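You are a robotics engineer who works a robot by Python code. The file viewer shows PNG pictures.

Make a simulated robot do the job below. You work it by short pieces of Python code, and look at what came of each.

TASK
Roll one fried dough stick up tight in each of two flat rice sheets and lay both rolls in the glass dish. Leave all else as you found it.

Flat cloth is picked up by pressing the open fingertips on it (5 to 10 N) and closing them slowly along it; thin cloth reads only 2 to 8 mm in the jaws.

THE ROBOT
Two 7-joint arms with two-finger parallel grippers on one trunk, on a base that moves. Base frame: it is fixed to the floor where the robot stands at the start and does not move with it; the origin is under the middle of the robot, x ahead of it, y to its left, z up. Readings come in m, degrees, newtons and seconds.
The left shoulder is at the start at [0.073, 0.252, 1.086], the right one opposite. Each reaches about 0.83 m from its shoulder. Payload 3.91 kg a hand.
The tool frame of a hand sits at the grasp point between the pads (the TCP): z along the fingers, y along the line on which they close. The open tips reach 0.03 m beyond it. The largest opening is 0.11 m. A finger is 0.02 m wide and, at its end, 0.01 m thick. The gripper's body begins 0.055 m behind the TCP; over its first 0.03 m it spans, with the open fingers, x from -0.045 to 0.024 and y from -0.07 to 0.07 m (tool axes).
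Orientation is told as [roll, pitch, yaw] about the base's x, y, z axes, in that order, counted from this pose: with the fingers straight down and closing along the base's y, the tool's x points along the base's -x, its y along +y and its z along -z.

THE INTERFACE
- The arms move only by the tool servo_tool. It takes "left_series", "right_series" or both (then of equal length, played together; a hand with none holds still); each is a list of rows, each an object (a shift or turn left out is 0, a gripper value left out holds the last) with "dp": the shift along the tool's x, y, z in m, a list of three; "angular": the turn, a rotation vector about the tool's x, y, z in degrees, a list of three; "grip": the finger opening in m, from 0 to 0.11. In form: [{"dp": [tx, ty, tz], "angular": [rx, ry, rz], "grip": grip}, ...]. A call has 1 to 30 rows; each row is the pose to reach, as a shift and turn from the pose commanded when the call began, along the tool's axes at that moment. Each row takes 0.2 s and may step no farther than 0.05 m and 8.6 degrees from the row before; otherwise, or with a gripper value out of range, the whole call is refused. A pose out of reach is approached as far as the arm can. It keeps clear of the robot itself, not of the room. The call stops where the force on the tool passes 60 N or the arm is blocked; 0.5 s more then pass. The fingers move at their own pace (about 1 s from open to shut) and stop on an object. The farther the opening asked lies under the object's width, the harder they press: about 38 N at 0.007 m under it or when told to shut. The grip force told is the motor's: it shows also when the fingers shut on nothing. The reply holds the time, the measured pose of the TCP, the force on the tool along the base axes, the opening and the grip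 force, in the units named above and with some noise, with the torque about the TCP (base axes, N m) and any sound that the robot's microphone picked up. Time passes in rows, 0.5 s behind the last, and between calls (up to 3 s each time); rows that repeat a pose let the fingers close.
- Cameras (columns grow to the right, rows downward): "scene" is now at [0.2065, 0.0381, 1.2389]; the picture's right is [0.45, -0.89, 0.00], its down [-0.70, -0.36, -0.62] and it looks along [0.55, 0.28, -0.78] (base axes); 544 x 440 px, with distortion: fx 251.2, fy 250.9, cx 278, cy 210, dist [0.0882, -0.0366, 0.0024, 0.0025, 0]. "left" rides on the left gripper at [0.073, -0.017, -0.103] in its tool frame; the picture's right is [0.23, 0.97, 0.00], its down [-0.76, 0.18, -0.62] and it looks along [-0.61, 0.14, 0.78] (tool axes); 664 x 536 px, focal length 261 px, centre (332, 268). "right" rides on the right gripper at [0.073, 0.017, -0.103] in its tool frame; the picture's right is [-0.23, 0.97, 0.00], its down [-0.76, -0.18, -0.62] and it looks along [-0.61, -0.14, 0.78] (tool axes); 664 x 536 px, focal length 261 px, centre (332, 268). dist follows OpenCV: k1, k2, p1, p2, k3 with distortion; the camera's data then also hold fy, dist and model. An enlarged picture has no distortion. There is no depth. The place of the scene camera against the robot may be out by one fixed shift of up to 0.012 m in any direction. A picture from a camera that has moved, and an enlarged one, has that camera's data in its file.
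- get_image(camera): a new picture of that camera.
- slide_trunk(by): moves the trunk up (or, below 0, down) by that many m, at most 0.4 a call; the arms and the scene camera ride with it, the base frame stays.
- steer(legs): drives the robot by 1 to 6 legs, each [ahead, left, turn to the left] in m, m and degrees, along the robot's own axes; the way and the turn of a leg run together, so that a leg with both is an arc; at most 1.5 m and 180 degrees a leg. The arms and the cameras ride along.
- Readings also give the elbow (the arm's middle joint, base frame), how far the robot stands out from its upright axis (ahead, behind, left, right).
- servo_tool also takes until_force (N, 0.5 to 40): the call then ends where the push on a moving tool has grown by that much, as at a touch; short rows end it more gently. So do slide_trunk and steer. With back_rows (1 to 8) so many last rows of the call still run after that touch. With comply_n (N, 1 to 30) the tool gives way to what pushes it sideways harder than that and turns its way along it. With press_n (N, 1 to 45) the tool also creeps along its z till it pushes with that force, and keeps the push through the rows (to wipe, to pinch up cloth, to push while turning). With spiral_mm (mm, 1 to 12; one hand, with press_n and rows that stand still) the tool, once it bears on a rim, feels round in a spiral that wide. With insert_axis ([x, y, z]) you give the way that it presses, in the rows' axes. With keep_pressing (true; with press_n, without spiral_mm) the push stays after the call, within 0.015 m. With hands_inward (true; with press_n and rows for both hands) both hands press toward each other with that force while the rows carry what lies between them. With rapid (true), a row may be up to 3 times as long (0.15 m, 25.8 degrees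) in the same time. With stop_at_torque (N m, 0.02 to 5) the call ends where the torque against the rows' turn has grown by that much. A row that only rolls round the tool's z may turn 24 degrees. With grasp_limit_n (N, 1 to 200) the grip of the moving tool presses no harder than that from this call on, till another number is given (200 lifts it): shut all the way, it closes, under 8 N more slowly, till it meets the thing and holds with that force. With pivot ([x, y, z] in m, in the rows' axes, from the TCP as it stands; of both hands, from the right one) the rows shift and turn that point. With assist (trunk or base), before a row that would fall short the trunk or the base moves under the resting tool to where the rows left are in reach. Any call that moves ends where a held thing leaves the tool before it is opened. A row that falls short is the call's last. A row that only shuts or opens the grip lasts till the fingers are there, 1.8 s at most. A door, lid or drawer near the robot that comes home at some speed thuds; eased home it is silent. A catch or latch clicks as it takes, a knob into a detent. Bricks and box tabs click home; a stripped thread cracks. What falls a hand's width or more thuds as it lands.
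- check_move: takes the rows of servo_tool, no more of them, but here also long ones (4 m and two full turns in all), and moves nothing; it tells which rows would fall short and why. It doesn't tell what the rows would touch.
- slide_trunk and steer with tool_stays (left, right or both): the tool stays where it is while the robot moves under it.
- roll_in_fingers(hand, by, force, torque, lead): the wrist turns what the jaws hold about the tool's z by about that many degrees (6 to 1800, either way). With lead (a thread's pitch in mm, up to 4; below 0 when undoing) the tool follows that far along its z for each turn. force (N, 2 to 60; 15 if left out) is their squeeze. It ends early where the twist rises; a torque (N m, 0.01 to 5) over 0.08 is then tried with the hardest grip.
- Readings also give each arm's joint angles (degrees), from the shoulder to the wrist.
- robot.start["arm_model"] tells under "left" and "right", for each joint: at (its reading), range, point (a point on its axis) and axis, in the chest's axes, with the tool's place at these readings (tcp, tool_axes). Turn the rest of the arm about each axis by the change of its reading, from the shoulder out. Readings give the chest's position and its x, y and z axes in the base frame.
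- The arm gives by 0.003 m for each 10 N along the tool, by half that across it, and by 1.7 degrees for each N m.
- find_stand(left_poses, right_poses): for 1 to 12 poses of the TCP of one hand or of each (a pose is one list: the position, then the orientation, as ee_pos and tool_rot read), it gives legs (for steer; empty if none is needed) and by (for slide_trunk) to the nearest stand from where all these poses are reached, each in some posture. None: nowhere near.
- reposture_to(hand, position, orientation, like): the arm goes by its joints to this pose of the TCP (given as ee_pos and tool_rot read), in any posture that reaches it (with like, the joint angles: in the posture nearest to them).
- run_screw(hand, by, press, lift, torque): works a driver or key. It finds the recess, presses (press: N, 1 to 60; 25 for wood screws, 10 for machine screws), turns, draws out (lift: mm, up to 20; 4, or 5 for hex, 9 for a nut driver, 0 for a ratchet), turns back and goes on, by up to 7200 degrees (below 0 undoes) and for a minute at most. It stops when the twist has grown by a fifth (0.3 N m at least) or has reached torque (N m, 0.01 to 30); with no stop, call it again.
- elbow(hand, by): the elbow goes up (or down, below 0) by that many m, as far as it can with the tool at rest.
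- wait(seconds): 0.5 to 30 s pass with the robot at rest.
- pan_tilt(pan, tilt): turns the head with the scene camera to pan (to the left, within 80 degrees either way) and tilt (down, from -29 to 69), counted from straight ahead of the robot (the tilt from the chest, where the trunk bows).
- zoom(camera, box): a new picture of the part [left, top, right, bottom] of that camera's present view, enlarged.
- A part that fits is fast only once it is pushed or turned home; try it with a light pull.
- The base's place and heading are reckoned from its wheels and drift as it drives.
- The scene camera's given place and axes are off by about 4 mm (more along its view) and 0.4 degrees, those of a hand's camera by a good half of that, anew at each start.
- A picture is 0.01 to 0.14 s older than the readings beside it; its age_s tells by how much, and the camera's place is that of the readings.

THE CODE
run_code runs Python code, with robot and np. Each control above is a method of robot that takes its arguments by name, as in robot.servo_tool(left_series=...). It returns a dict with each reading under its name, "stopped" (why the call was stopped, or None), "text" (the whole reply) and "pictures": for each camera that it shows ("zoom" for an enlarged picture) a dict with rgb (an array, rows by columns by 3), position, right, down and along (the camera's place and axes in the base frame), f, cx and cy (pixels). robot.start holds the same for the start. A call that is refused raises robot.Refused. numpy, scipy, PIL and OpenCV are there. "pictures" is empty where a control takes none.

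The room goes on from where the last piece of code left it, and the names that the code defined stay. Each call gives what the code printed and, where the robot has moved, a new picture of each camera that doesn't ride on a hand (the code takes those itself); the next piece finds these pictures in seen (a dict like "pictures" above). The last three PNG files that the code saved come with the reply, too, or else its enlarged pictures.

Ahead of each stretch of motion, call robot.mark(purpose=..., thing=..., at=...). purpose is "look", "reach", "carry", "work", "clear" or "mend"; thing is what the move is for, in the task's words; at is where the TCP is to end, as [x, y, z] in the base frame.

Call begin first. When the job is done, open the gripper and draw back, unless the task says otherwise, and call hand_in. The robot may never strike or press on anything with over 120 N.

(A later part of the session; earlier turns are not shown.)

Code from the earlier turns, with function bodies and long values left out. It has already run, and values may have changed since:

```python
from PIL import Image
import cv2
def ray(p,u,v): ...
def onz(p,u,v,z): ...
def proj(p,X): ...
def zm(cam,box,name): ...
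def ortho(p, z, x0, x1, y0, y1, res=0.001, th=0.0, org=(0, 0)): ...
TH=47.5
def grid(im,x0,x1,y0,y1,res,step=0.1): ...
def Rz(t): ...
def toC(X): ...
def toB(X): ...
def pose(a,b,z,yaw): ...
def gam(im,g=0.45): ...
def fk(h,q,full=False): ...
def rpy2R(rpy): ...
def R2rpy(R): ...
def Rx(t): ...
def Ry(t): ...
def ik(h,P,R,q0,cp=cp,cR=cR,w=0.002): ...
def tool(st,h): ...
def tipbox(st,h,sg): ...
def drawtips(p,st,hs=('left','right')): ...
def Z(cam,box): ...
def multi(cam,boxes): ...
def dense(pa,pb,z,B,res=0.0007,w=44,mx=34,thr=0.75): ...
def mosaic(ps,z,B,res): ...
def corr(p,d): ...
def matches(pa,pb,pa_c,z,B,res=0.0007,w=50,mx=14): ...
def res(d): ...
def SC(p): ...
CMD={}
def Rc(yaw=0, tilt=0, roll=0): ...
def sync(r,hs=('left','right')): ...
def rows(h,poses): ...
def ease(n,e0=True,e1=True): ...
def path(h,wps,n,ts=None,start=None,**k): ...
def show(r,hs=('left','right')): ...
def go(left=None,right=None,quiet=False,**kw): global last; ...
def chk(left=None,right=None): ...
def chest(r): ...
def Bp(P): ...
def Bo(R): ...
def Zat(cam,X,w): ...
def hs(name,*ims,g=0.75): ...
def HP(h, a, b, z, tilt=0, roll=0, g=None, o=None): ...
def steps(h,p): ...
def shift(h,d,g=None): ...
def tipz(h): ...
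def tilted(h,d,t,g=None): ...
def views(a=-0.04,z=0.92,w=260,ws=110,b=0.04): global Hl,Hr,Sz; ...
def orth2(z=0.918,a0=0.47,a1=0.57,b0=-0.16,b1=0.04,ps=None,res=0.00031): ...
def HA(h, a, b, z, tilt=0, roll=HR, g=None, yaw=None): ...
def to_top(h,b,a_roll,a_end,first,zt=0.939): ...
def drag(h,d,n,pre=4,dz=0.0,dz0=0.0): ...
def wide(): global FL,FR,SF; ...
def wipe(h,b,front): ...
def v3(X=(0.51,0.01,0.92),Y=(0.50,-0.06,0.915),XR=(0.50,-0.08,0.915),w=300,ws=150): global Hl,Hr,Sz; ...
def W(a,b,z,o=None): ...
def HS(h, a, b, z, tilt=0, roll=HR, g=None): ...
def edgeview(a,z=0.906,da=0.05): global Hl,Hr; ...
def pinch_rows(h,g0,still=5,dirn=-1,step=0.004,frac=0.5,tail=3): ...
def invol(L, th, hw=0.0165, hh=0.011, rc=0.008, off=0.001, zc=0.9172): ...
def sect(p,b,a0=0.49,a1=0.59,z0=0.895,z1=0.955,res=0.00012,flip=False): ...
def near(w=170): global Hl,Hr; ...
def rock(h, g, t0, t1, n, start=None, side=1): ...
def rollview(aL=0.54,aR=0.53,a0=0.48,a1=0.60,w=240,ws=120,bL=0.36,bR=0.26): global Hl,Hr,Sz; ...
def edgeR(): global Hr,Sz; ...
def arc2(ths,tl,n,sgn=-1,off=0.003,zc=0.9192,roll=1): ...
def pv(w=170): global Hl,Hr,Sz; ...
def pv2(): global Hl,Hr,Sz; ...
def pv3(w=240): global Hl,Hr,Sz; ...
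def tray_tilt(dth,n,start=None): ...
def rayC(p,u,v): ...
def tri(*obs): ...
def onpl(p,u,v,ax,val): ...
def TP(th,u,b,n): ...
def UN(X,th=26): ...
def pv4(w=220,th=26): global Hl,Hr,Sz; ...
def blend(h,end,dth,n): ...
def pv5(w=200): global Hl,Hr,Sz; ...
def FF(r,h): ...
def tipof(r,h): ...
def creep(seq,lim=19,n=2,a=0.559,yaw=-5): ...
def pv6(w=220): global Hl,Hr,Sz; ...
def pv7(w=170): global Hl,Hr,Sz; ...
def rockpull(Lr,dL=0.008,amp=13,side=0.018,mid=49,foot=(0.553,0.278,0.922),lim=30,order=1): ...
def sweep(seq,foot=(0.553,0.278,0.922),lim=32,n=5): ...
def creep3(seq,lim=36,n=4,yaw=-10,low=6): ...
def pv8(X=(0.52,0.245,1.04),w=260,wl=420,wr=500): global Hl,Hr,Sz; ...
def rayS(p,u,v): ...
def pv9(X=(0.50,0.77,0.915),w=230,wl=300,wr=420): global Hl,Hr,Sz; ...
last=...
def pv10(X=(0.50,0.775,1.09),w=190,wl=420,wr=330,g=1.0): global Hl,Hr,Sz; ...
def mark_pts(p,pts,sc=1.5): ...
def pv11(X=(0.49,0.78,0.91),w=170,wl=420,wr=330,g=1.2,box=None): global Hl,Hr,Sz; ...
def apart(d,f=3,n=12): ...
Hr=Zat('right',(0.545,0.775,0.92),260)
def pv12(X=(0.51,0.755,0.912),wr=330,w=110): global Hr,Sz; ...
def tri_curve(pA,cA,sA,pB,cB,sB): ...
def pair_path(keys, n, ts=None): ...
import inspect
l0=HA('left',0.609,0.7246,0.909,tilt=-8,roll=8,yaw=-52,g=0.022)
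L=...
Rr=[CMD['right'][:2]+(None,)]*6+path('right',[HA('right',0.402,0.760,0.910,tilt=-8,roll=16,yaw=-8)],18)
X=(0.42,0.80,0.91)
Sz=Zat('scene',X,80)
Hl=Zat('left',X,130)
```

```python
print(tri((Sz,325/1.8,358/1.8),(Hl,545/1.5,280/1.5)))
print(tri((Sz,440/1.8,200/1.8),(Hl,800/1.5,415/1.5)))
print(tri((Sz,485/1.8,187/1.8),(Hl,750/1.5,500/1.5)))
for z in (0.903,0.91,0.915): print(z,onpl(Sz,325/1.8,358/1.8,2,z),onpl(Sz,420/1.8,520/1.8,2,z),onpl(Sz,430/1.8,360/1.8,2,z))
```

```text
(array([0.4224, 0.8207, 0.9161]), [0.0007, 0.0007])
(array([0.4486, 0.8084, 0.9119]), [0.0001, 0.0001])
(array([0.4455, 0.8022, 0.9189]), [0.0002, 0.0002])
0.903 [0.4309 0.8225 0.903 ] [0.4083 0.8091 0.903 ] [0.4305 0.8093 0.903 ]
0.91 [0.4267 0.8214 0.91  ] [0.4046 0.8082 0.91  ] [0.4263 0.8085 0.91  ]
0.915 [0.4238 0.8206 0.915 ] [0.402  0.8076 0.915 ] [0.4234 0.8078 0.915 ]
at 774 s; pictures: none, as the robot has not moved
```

```python
robot.mark(purpose='mend',thing='rice sheet',at=Bp((0.418,0.828,0.935)))
e=HA('left',0.418,0.820,0.9058,tilt=0,roll=16,yaw=-14,g=0.036)
L=path('left',[HA('left',0.420,0.826,0.93,tilt=0,roll=16,yaw=-12,g=0.036),e],10)
L+=[(e[0],e[1],g) for g in (0.028,0.02,0.012,0.005,0,0,0,0)]
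print(steps('left',L));chk(left=L)
r=go(left=L,until_force=8)
pv11(X=(0.42,0.80,0.91),w=110,wl=250,wr=300,box=(0.36,0.52,0.70,0.88))
```

```text
(np.float64(0.009378921558070028), np.float64(2.9040537539629994))
every row is in reach
t 779.2 stopped: None ["left joints allow a turn about the tool's z of: [150.0, -190.0]", 'stops so far: 1, the hardest at 82 N']
  left P [0.4206 0.8281 0.9347] tip [0.4186 0.82   0.9059] z [-0.0675 -0.2707 -0.9603] F [0.1 0.1 1. ] T [-0.02  0.04  0.01] gap 0.0023 17.2 q [115.  32. -81. 116.  95. -83. -20.]
at 779 s; pictures: scene, a.png, b.png, o.png
```

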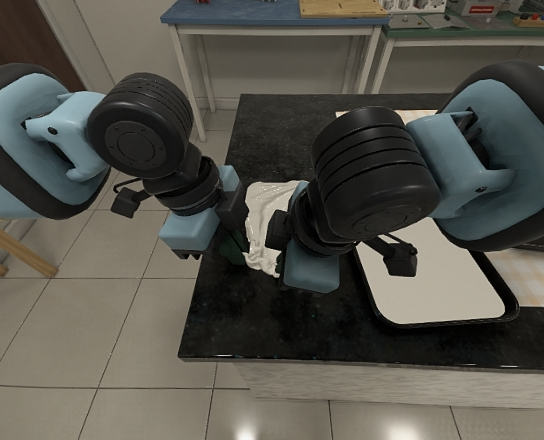

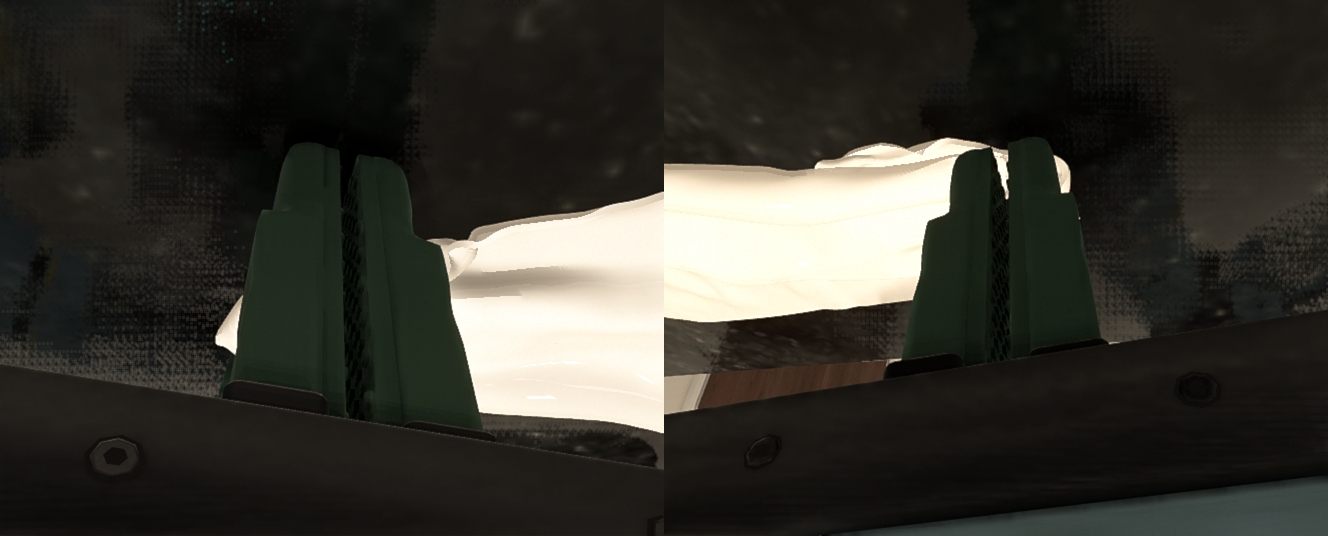

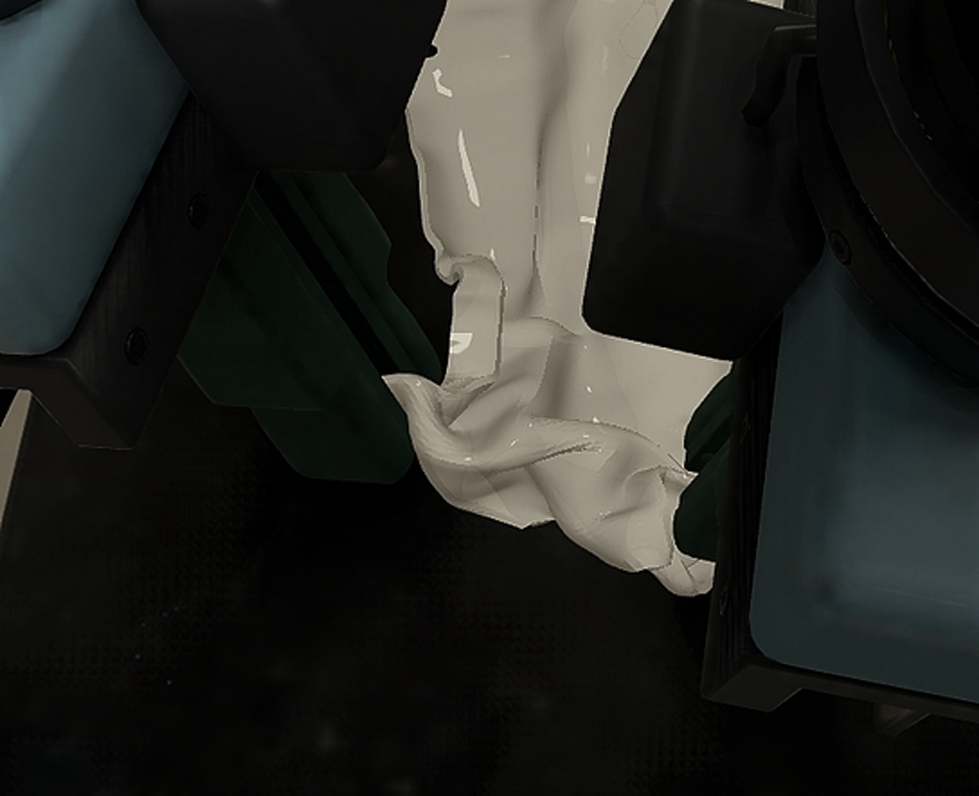

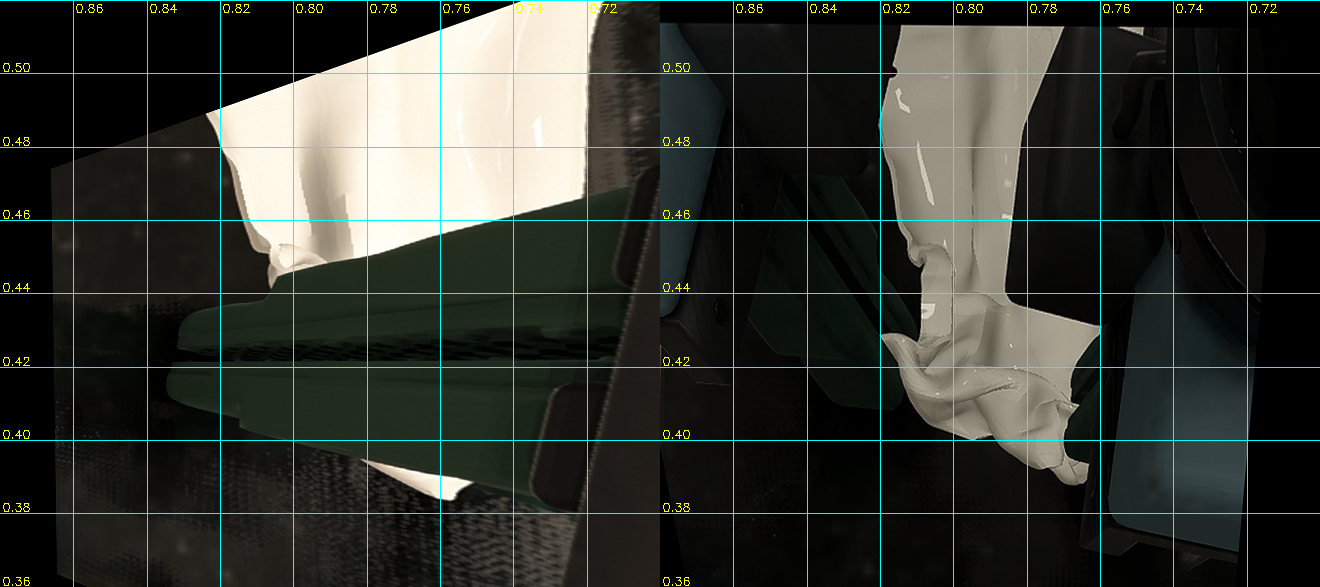

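```python
robot.mark(purpose='mend',thing='rice sheet',at=Bp((0.39,0.87,0.94)))
L=path('left',[HA('left',0.408,0.838,0.912,tilt=0,roll=16,yaw=-6),HA('left',0.388,0.862,0.913,tilt=0,roll=16,yaw=6)],16)
print(steps('left',L));chk(left=L)
r=go(left=L,until_force=3)
pv11(X=(0.45,0.80,0.91),w=140,wl=330,wr=300,box=(0.36,0.60,0.68,0.90))
```

```text
(np.float64(0.004812995936341475), np.float64(1.7242759806420422))
every row is in reach
t 782.2 stopped: stopped in row 12 (left hand): the force on the tool changed by as much as was asked; the commanded pose now lies on the row's line, as far along as the tool got ["left joints allow a turn about the tool's z of: [170.0, -170.0]", 'stops so far: 1, the hardest at 82 N', "stopped in row 12 (left hand): the force on the tool changed by as much as was asked; the commanded pose now lies on the row's line, as far along as the tool got"]
  left P [0.3987 0.8584 0.9411] tip [0.3991 0.85   0.9123] z [ 0.0114 -0.2805 -0.9598] F [ 1. -3. -1.] T [ 0.   -0.05  0.03] gap 0.0023 17.8 q [115.  39. -80. 126.  92. -82.  -2.]
at 782 s; pictures: scene, a.png, b.png, o.png
```

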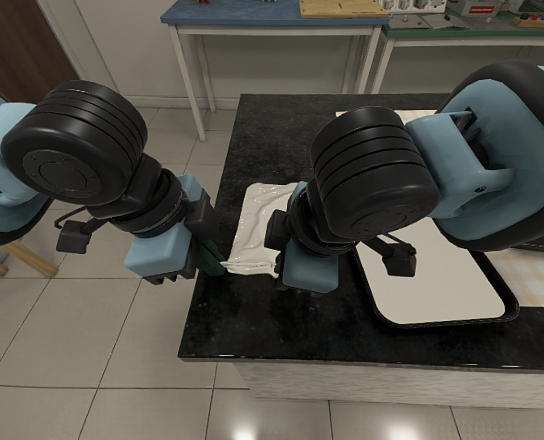

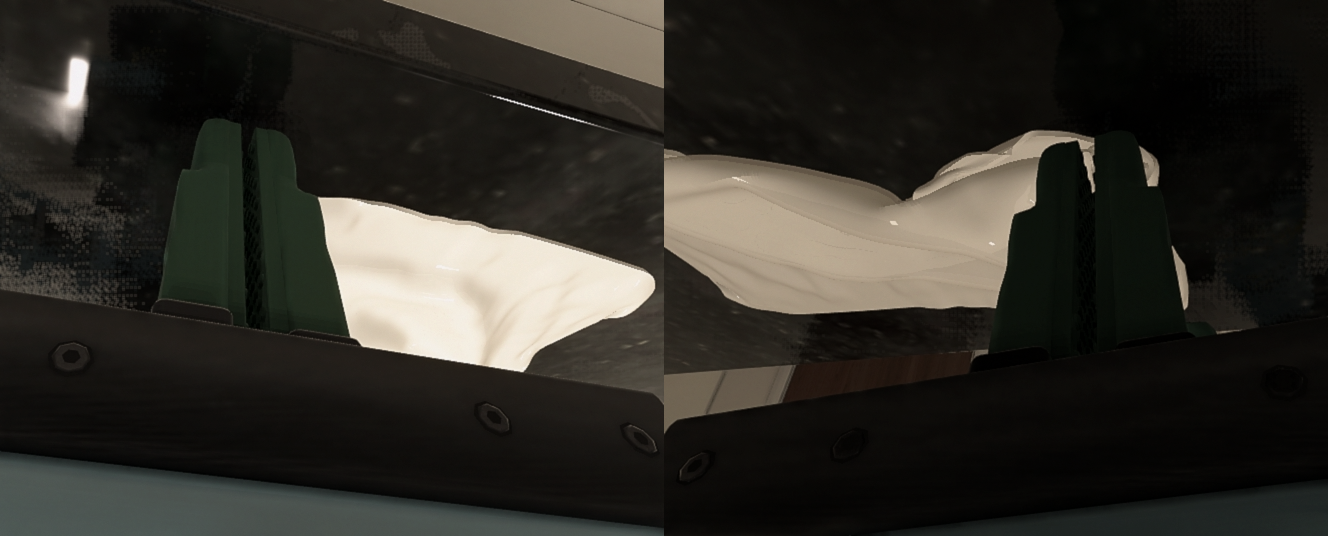

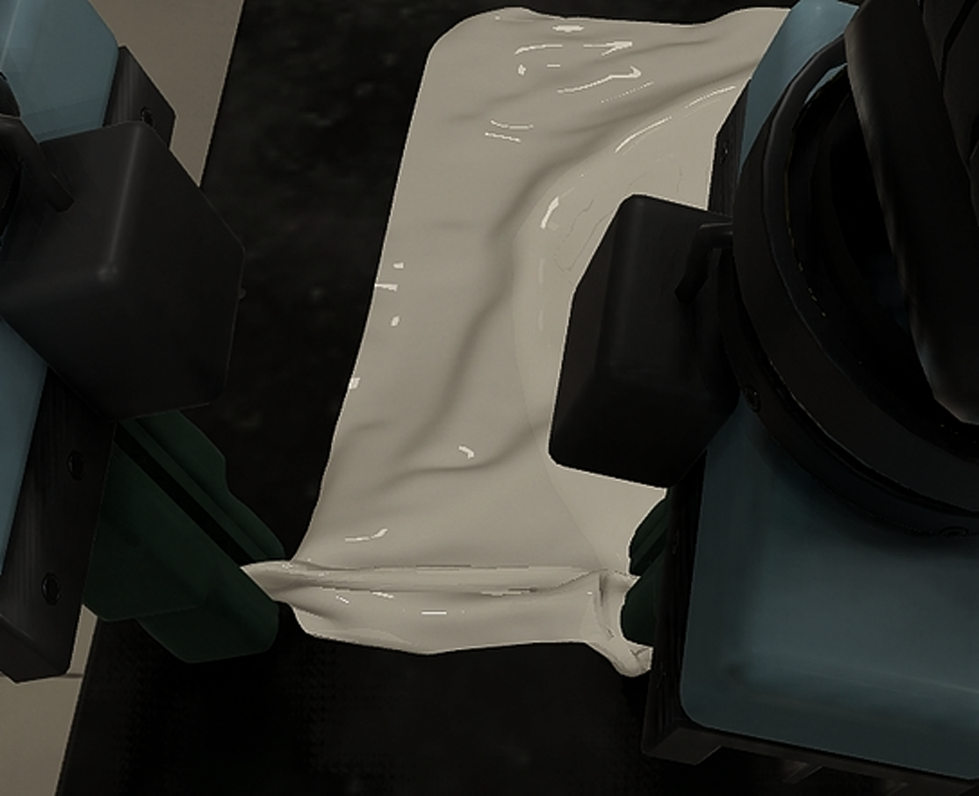

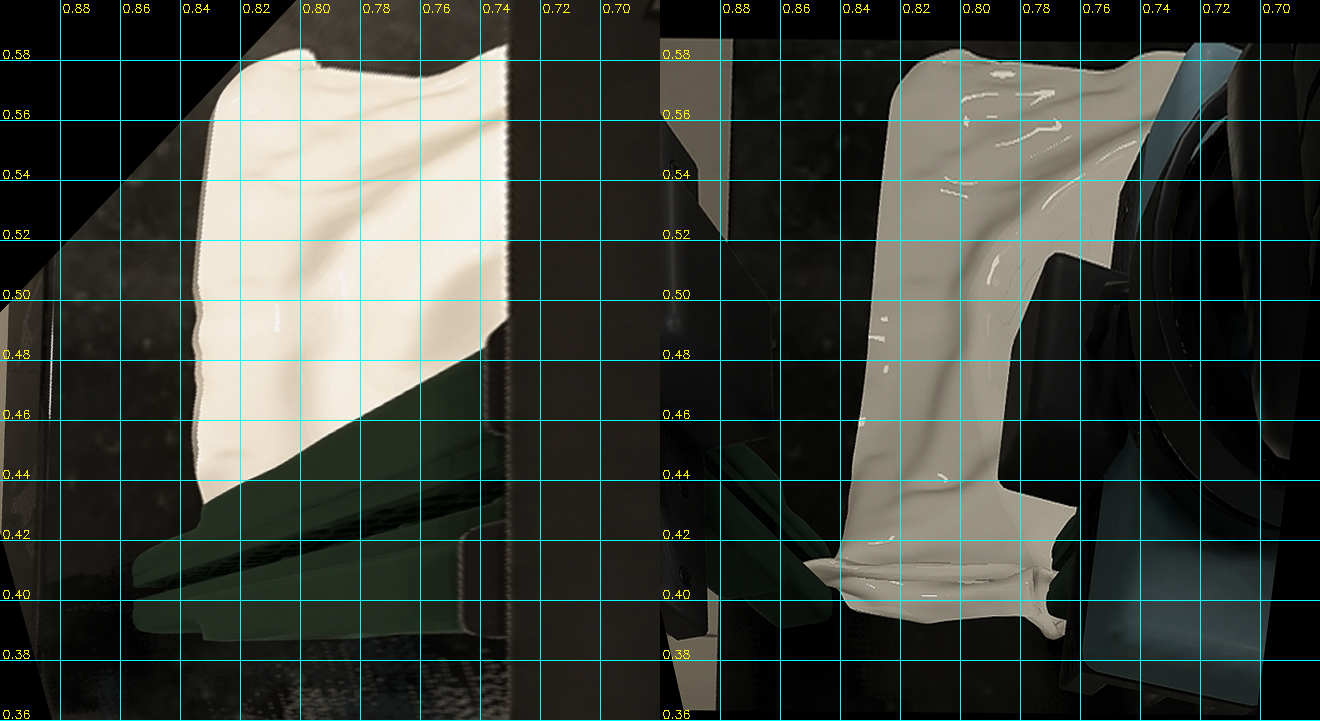

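```python
robot.mark(purpose='mend',thing='rice sheet',at=Bp((0.43,0.69,0.99)))
r0=HA('right',0.402,0.760,0.9105,tilt=-8,roll=16,yaw=-8,g=0.02)
Rr=path('right',[r0],4)
Rr+=path('right',[HA('right',0.401,0.752,0.935,tilt=-6,roll=16,yaw=-6,g=0.024),HA('right',0.425,0.70,0.962,tilt=0,roll=16,yaw=0,g=0.036)],12,start=r0)
L=path('left',[HA('left',0.400,0.847,0.9085,tilt=0,roll=16,yaw=2)],16)
print(steps('left',L),steps('right',Rr));chk(left=L,right=Rr)
r=go(left=L,right=Rr)
pv11(X=(0.48,0.76,0.905),w=180,wl=400,wr=400,box=(0.36,0.64,0.63,0.91))
B2=(0.36,0.64,0.63,0.91);res=0.28/660
Image.fromarray(np.hstack([grid(gam(ortho(p,0.905,*B2,res,TH),1.3),*B2,res,0.02) for p in (Hr,Sz)])).save('o.png')
```

```text
(np.float64(0.00043039296497640535), np.float64(0.09499905270313262)) (np.float64(0.011704341971115289), np.float64(1.3785405369357902))
every row is in reach
t 786.6 stopped: None ["left joints allow a turn about the tool's z of: [170.0, -170.0]", "right joints allow a turn about the tool's z of: [180.0, -160.0]", 'stops so far: 1, the hardest at 82 N']
  left P [0.3995 0.8553 0.9383] tip [0.3999 0.8472 0.9094] z [ 0.0119 -0.272  -0.9622] F [ 0.   0.6 -0.3] T [-0.02 -0.02 -0.01] gap 0.0023 17.2 q [115.  38. -80. 126.  91. -82.  -0.]
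  right P [0.4243 0.6914 0.9911] tip [0.4244 0.6998 0.9623] z [ 0.0055  0.2807 -0.9598] F [ 0.3 -0.7  0.2] T [-0.01  0.02  0.  ] gap 0.0355 0.0 q [124.  38. -80. 119. 101. -83.  -8.]
at 787 s; pictures: scene, a.png, b.png, o.png
```

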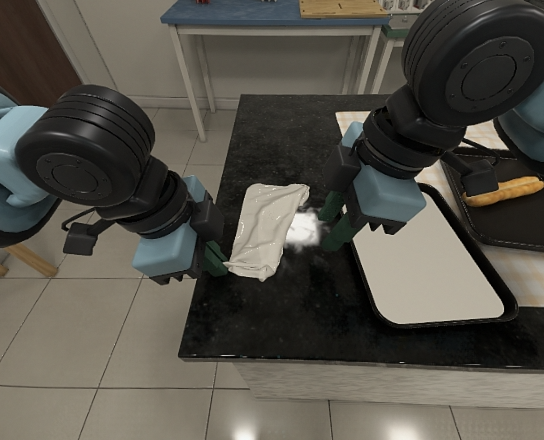

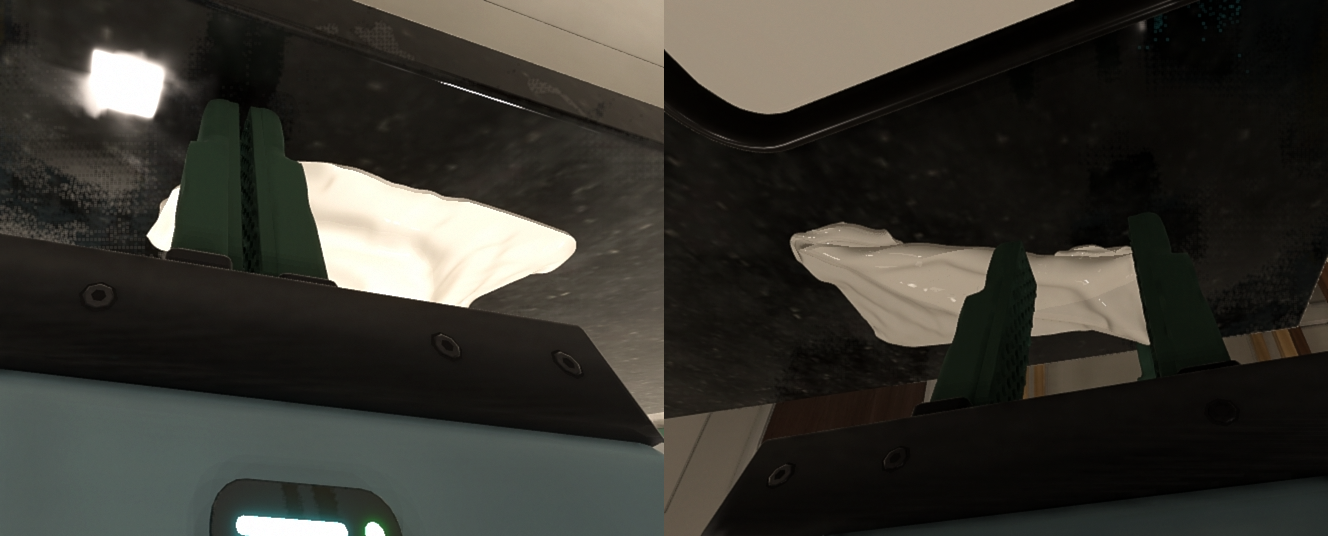

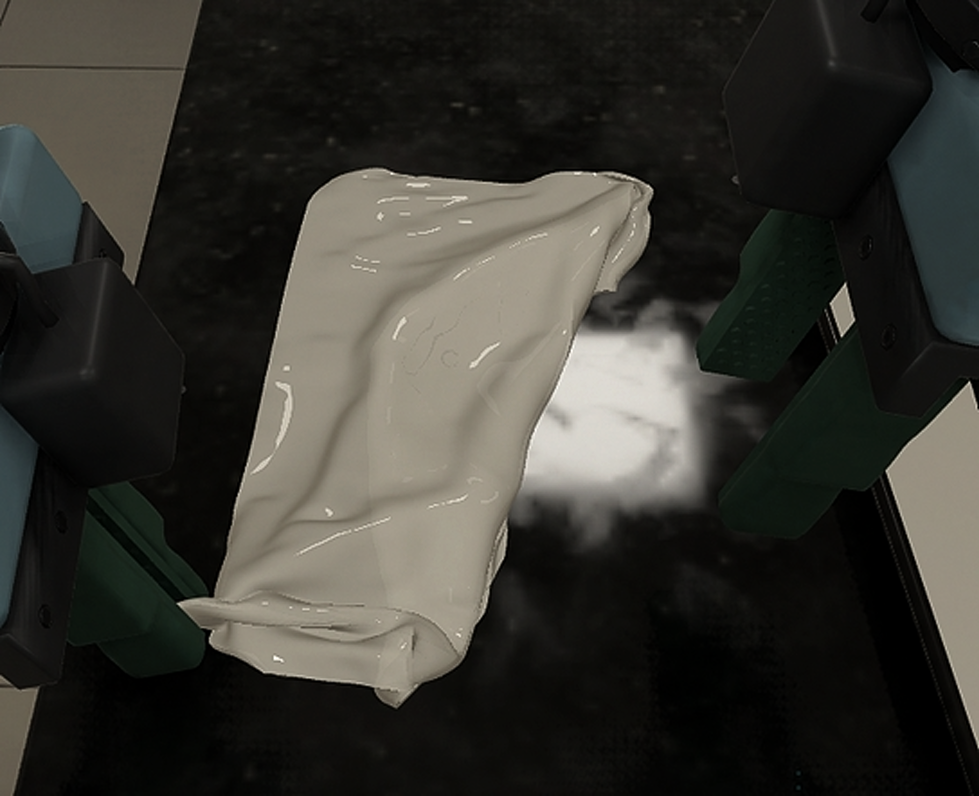

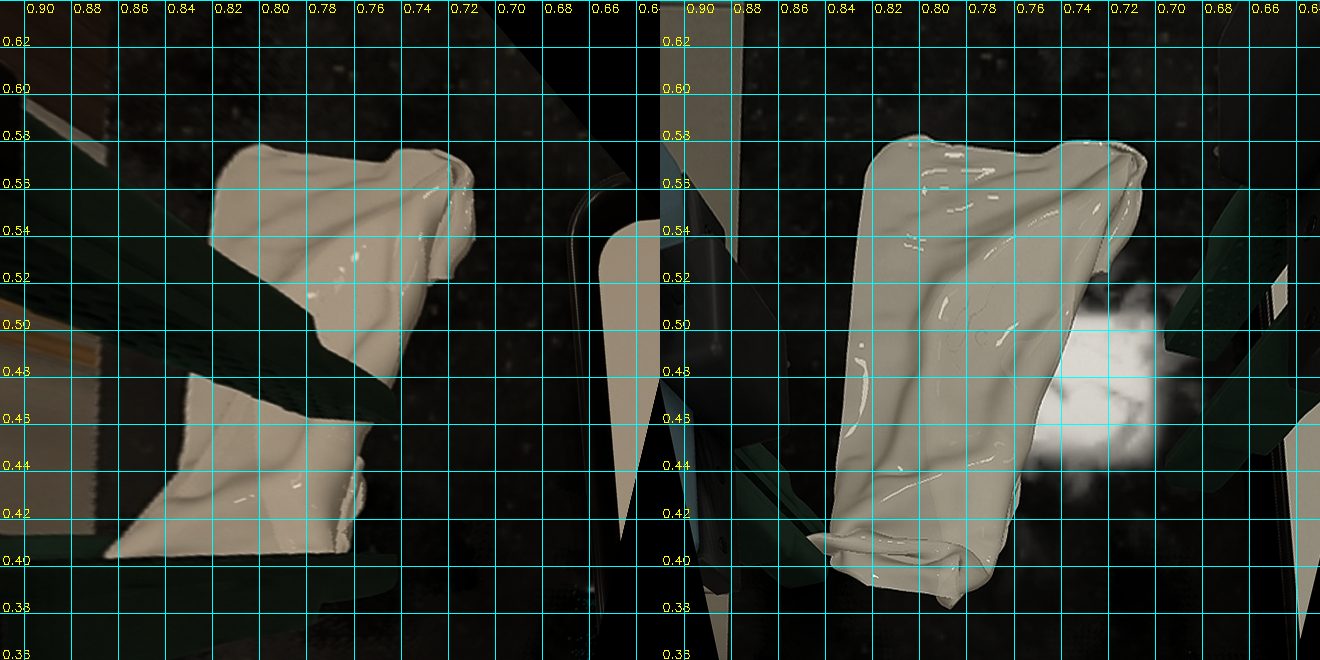

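```python
X=(0.425,0.762,0.906)
Sz=Zat('scene',X,80);Hr=Zat('right',X,120)
hs('b.png',Sz,Hr,g=1.3)
X2=(0.55,0.72,0.906)
Sz2=Zat('scene',X2,60);Hr2=Zat('right',X2,110)
hs('a.png',Sz2,Hr2,g=1.3)
```

```text
at 787 s; pictures: b.png, a.png
```

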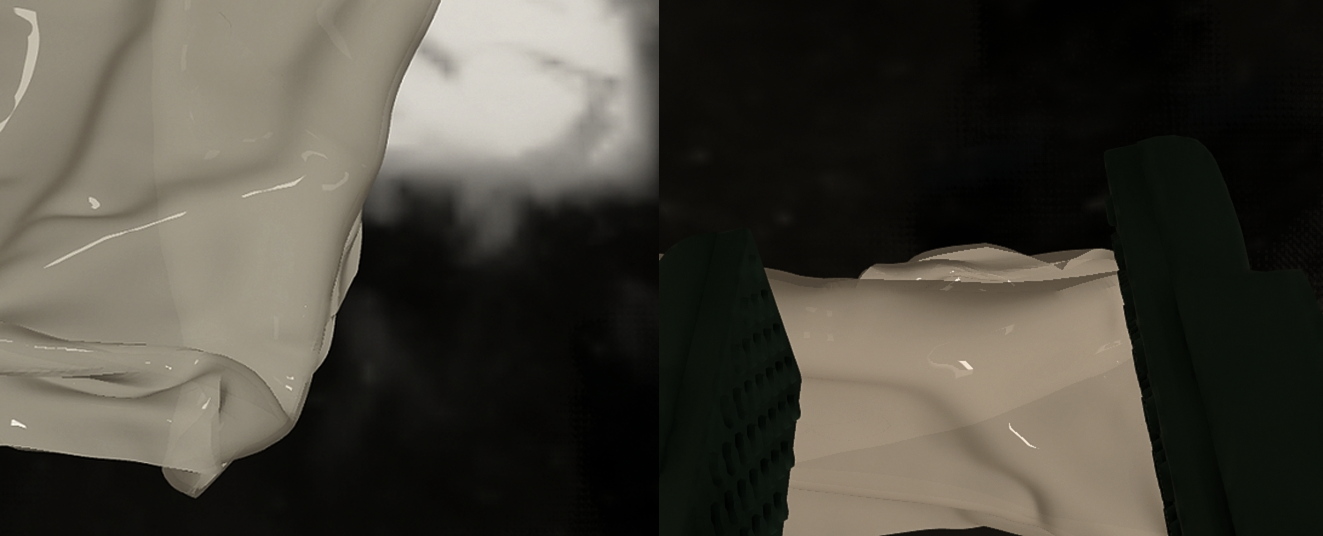

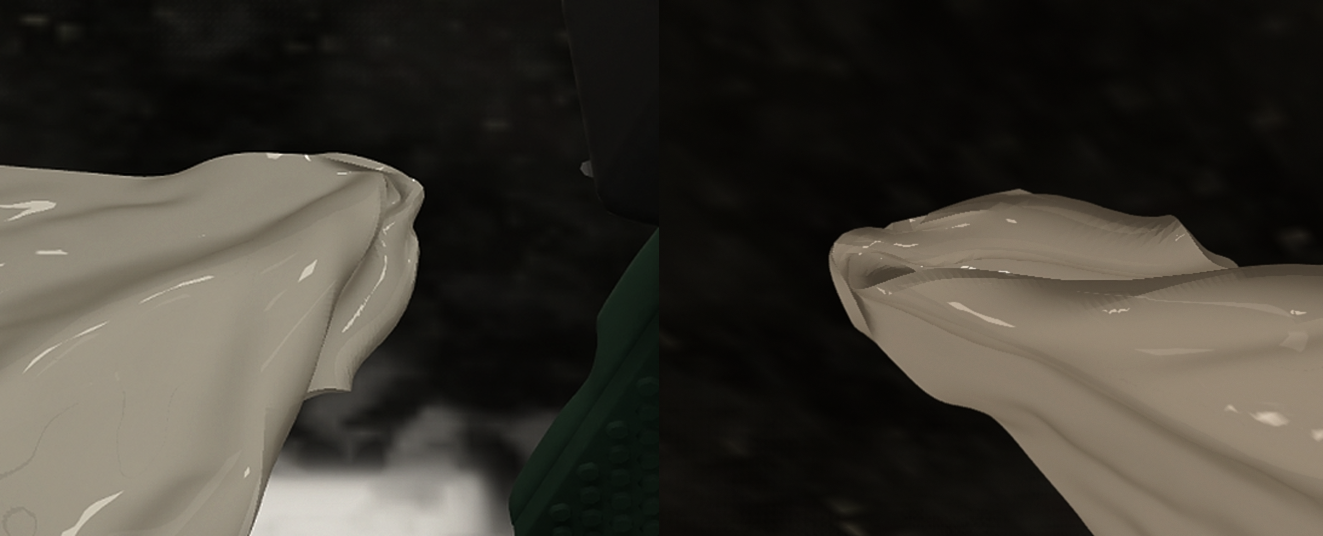

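```python
k=442/536
def T2(s,r_): return tri((Sz2,s[0]*k,s[1]*k),(Hr2,r_[0]-659,r_[1]))
print('corner',T2((352,388),(1175,216)))
print('edge meets top',T2((305,398),(1236,266)))
print('far tip',T2((420,195),(835,245)))
print('mid',T2((415,290),(1020,190)))
for z in (0.902,0.906,0.91):
    print(z,[onpl(Sz2,u*k,v*k,2,z)[:2] for u,v in [(352,388),(305,398),(340,290),(380,220),(415,290)]])
    print(z,[onpl(Hr2,u-659,v,2,z)[:2] for u,v in [(1175,216),(1236,266),(1100,280),(950,270),(1020,190)]])
```

```text
corner (array([0.5233, 0.7192, 0.9051]), [0.0011, 0.0011])
edge meets top (array([0.5185, 0.7273, 0.908 ]), [0.0012, 0.0012])
far tip (array([0.5609, 0.7056, 0.913 ]), [0.0004, 0.0004])
mid (array([0.5388, 0.7077, 0.9094]), [0.0028, 0.0028])
0.902 [array([0.5275, 0.7188]), array([0.5254, 0.7267]), array([0.5497, 0.7192]), array([0.5664, 0.7111]), array([0.5496, 0.7064])]
0.902 [array([0.5241, 0.7208]), array([0.5211, 0.7314]), array([0.5409, 0.7288]), array([0.5595, 0.7215]), array([0.5411, 0.7112])]
0.906 [array([0.524 , 0.7194]), array([0.5219, 0.7272]), array([0.546 , 0.7198]), array([0.5625, 0.7117]), array([0.5459, 0.7071])]
0.906 [array([0.5213, 0.7177]), array([0.5184, 0.7282]), array([0.5377, 0.7256]), array([0.5559, 0.7185]), array([0.5379, 0.7084])]
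0.91 [array([0.5205, 0.7199]), array([0.5185, 0.7277]), array([0.5422, 0.7203]), array([0.5585, 0.7124]), array([0.5421, 0.7078])]
0.91 [array([0.5186, 0.7147]), array([0.5157, 0.7249]), array([0.5346, 0.7223]), array([0.5523, 0.7154]), array([0.5348, 0.7056])]
at 787 s; pictures: none, as the robot has not moved
```

```python
robot.mark(purpose='mend',thing='rice sheet',at=Bp((0.531,0.712,0.934)))
YAW=-12
Rr=path('right',[HA('right',0.50,0.708,0.95,tilt=-2,roll=6,yaw=-8,g=0.033),HA('right',0.531,0.712,0.918,tilt=-3,roll=0,g=0.031)],12)
print(steps('right',Rr));chk(right=Rr)
r=go(right=Rr)
pv12((0.535,0.715,0.906),wr=200,w=80)
```

```text
(np.float64(0.014456363521206553), np.float64(2.4186370400622264))
every row is in reach
t 789.4 stopped: None ["right joints allow a turn about the tool's z of: [180.0, -160.0]", 'stops so far: 1, the hardest at 82 N']
  right P [0.5293 0.7128 0.9491] tip [0.531  0.7128 0.9192] z [ 0.0585 -0.0012 -0.9983] F [-0.3  0.9 -0.4] T [-0.03  0.03  0.04] gap 0.0317 0.0 q [126.  21. -90.  93.  92. -91.  -7.]
at 789 s; pictures: scene, a.png, b.png
```

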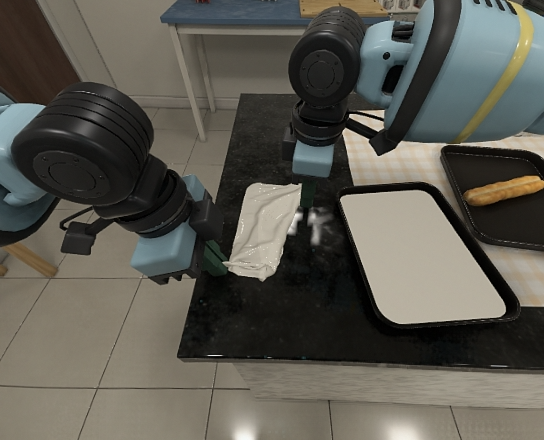

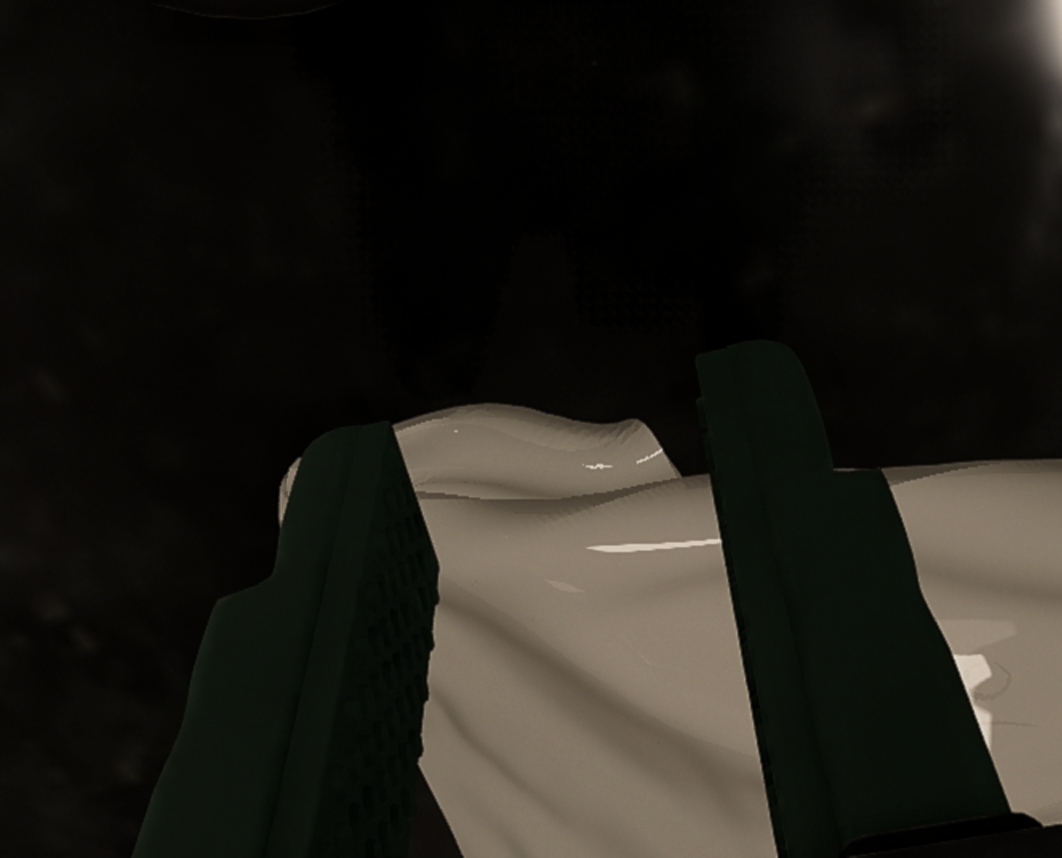

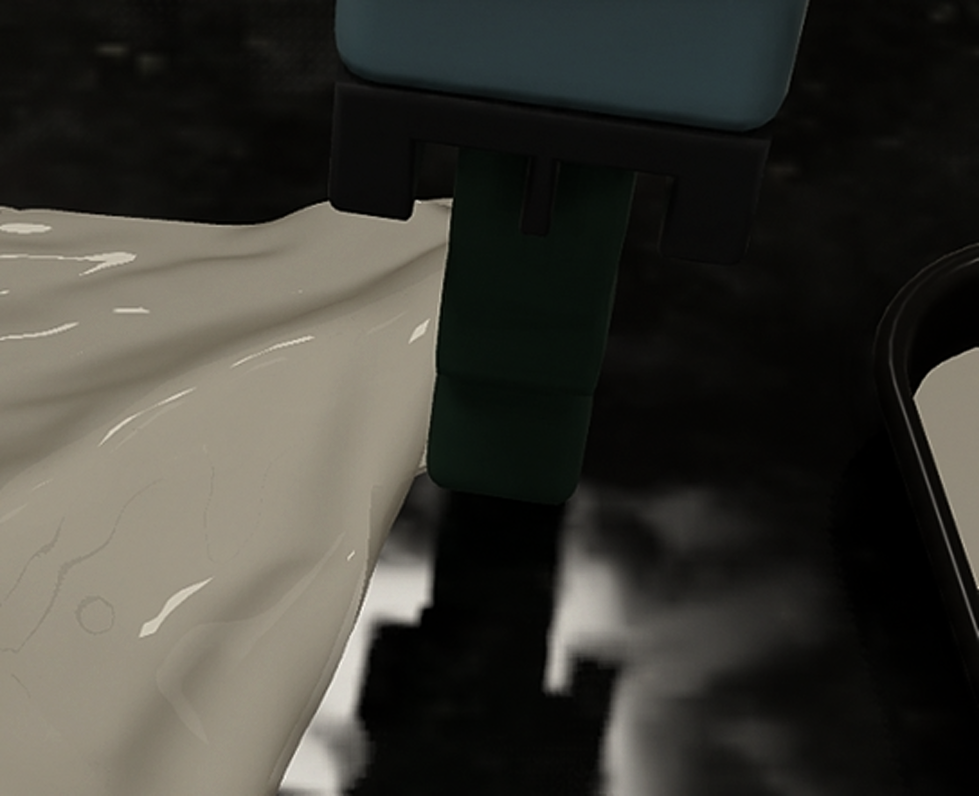

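```python
Rr=path('right',[HA('right',0.531,0.711,0.9035,tilt=-3,roll=0,g=0.031)],6)
r=go(right=Rr,until_force=4)
Rr=pinch_rows('right',0.031,still=3,dirn=1,frac=0.3)
r=go(right=Rr,press_n=5)
pv12((0.535,0.715,0.906),wr=200,w=80)
```

```text
t 791.0 stopped: None ["right joints allow a turn about the tool's z of: [180.0, -160.0]", 'stops so far: 1, the hardest at 82 N']
  right P [0.5288 0.7129 0.9353] tip [0.5306 0.7128 0.9054] z [ 0.0585 -0.0012 -0.9983] F [0.2 1.  0.9] T [-0.02 -0.03 -0.04] gap 0.0317 0.1 q [124.  21. -91.  93.  91. -90.  -7.]
t 794.0 stopped: None ["right joints allow a turn about the tool's z of: [180.0, -160.0]", 'stops so far: 1, the hardest at 82 N']
  right P [0.5374 0.7112 0.9333] tip [0.5392 0.7111 0.9034] z [ 0.0599 -0.0032 -0.9982] F [-0.3  0.9  3.5] T [-0.01 -0.02 -0.01] gap 0.0037 17.1 q [124.  21. -91.  91.  90. -90.  -8.]
at 794 s; pictures: scene, a.png, b.png
```

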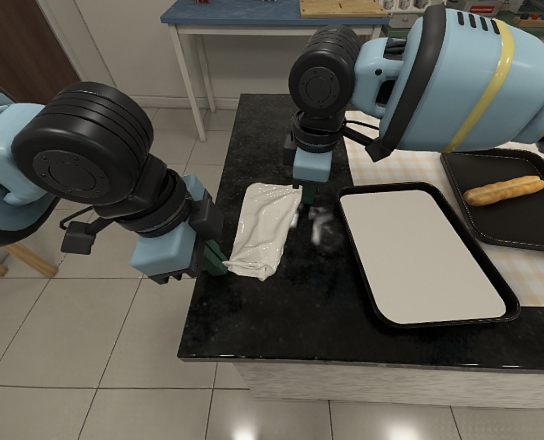

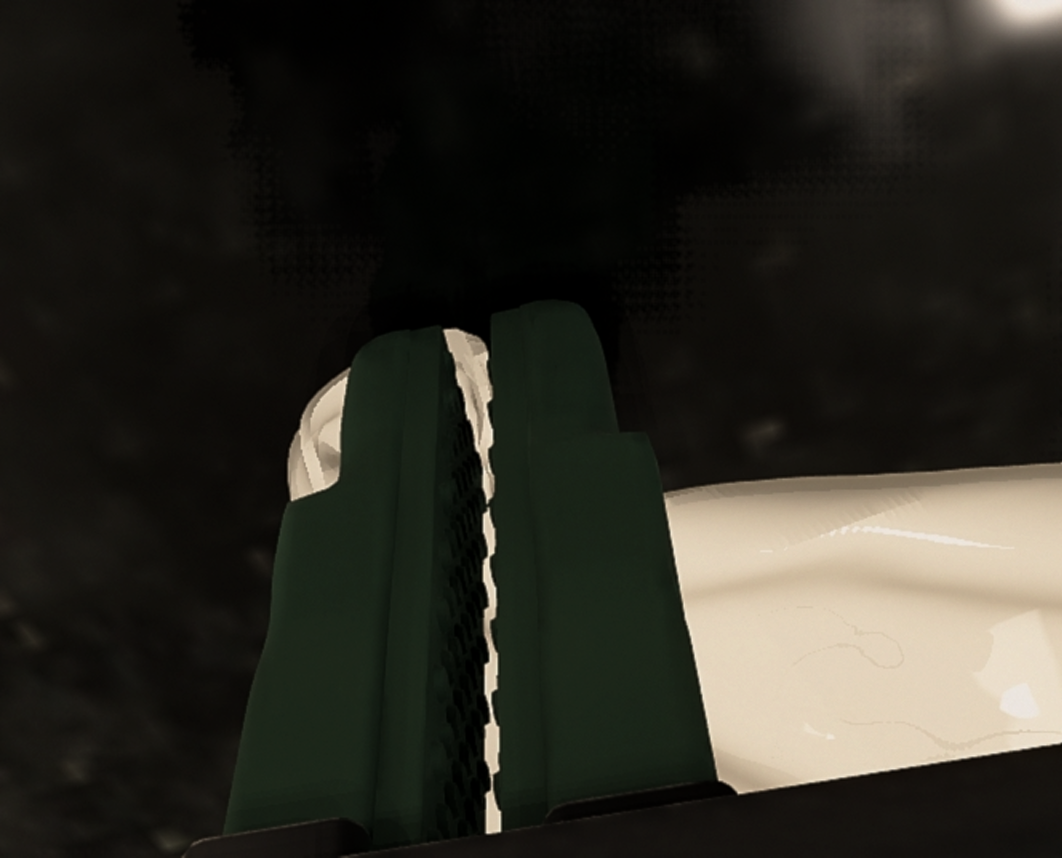

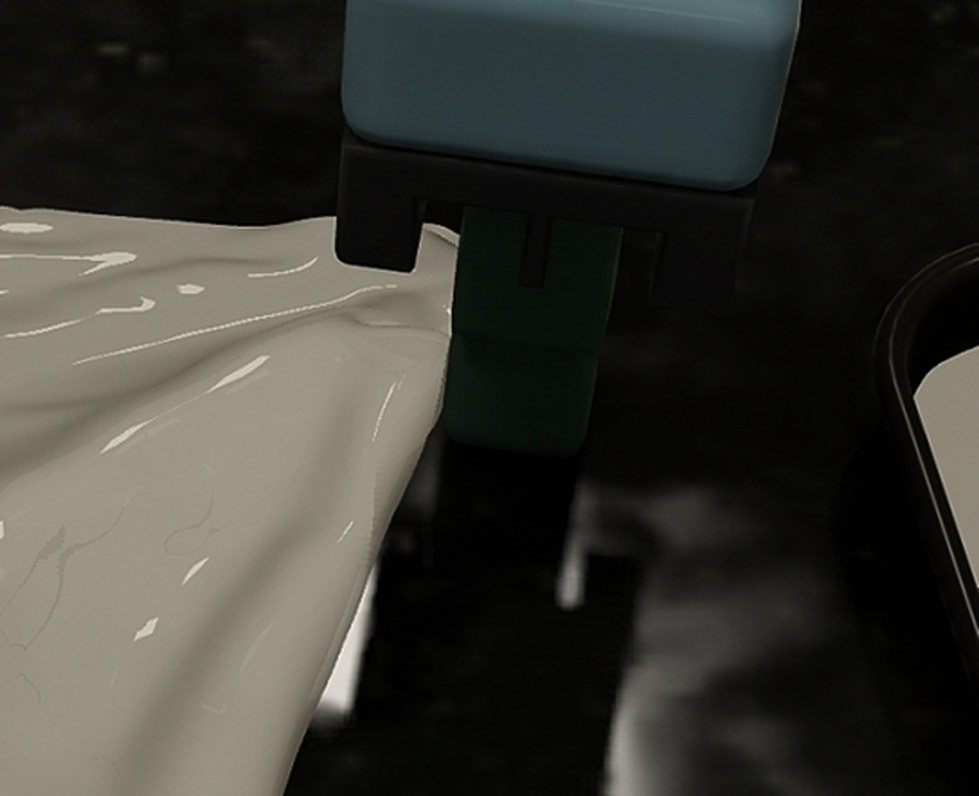

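```python
robot.mark(purpose='mend',thing='rice sheet',at=Bp((0.615,0.68,0.942)))
Rr=path('right',[HA('right',0.545,0.703,0.912,tilt=-3,roll=0,yaw=-14),HA('right',0.575,0.686,0.914,tilt=-3,roll=0,yaw=-20),HA('right',0.618,0.68,0.913,tilt=-3,roll=0,yaw=-25)],22)
print(steps('right',Rr));chk(right=Rr)
r=go(right=Rr,until_force=3);print(FF(r,'left'))
def pv13(X=(0.49,0.76,0.905),w=190,wl=400,wr=400,B2=(0.36,0.64,0.63,0.91)):
    global Hl,Hr,Sz
    pv11(X=X,w=w,wl=wl,wr=wr,box=B2);res=(B2[3]-B2[2])/660
    Image.fromarray(np.hstack([grid(gam(ortho(p,0.905,*B2,res,TH),1.3),*B2,res,0.02) for p in (Hr,Sz)])).save('o.png')
pv13()
```

```text
(np.float64(0.006182533935361918), np.float64(1.0672234091918156))
every row is in reach
t 797.4 stopped: stopped in row 13 (right hand): the force on the tool changed by as much as was asked; the commanded pose now lies on the row's line, as far along as the tool got ["right joints allow a turn about the tool's z of: [180.0, -160.0]", 'stops so far: 1, the hardest at 82 N', "stopped in row 13 (right hand): the force on the tool changed by as much as was asked; the commanded pose now lies on the row's line, as far along as the tool got"]
  right P [0.5762 0.6841 0.9421] tip [0.5774 0.6836 0.9121] z [ 0.0386 -0.0164 -0.9991] F [-1.9  1.6  0.4] T [0.05 0.03 0.07] gap 0.0037 16.4 q [124.  21. -90.  82.  91. -92.  -8.]
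[ 2.1 -1.3 -0.3]
at 797 s; pictures: scene, a.png, b.png, o.png
```

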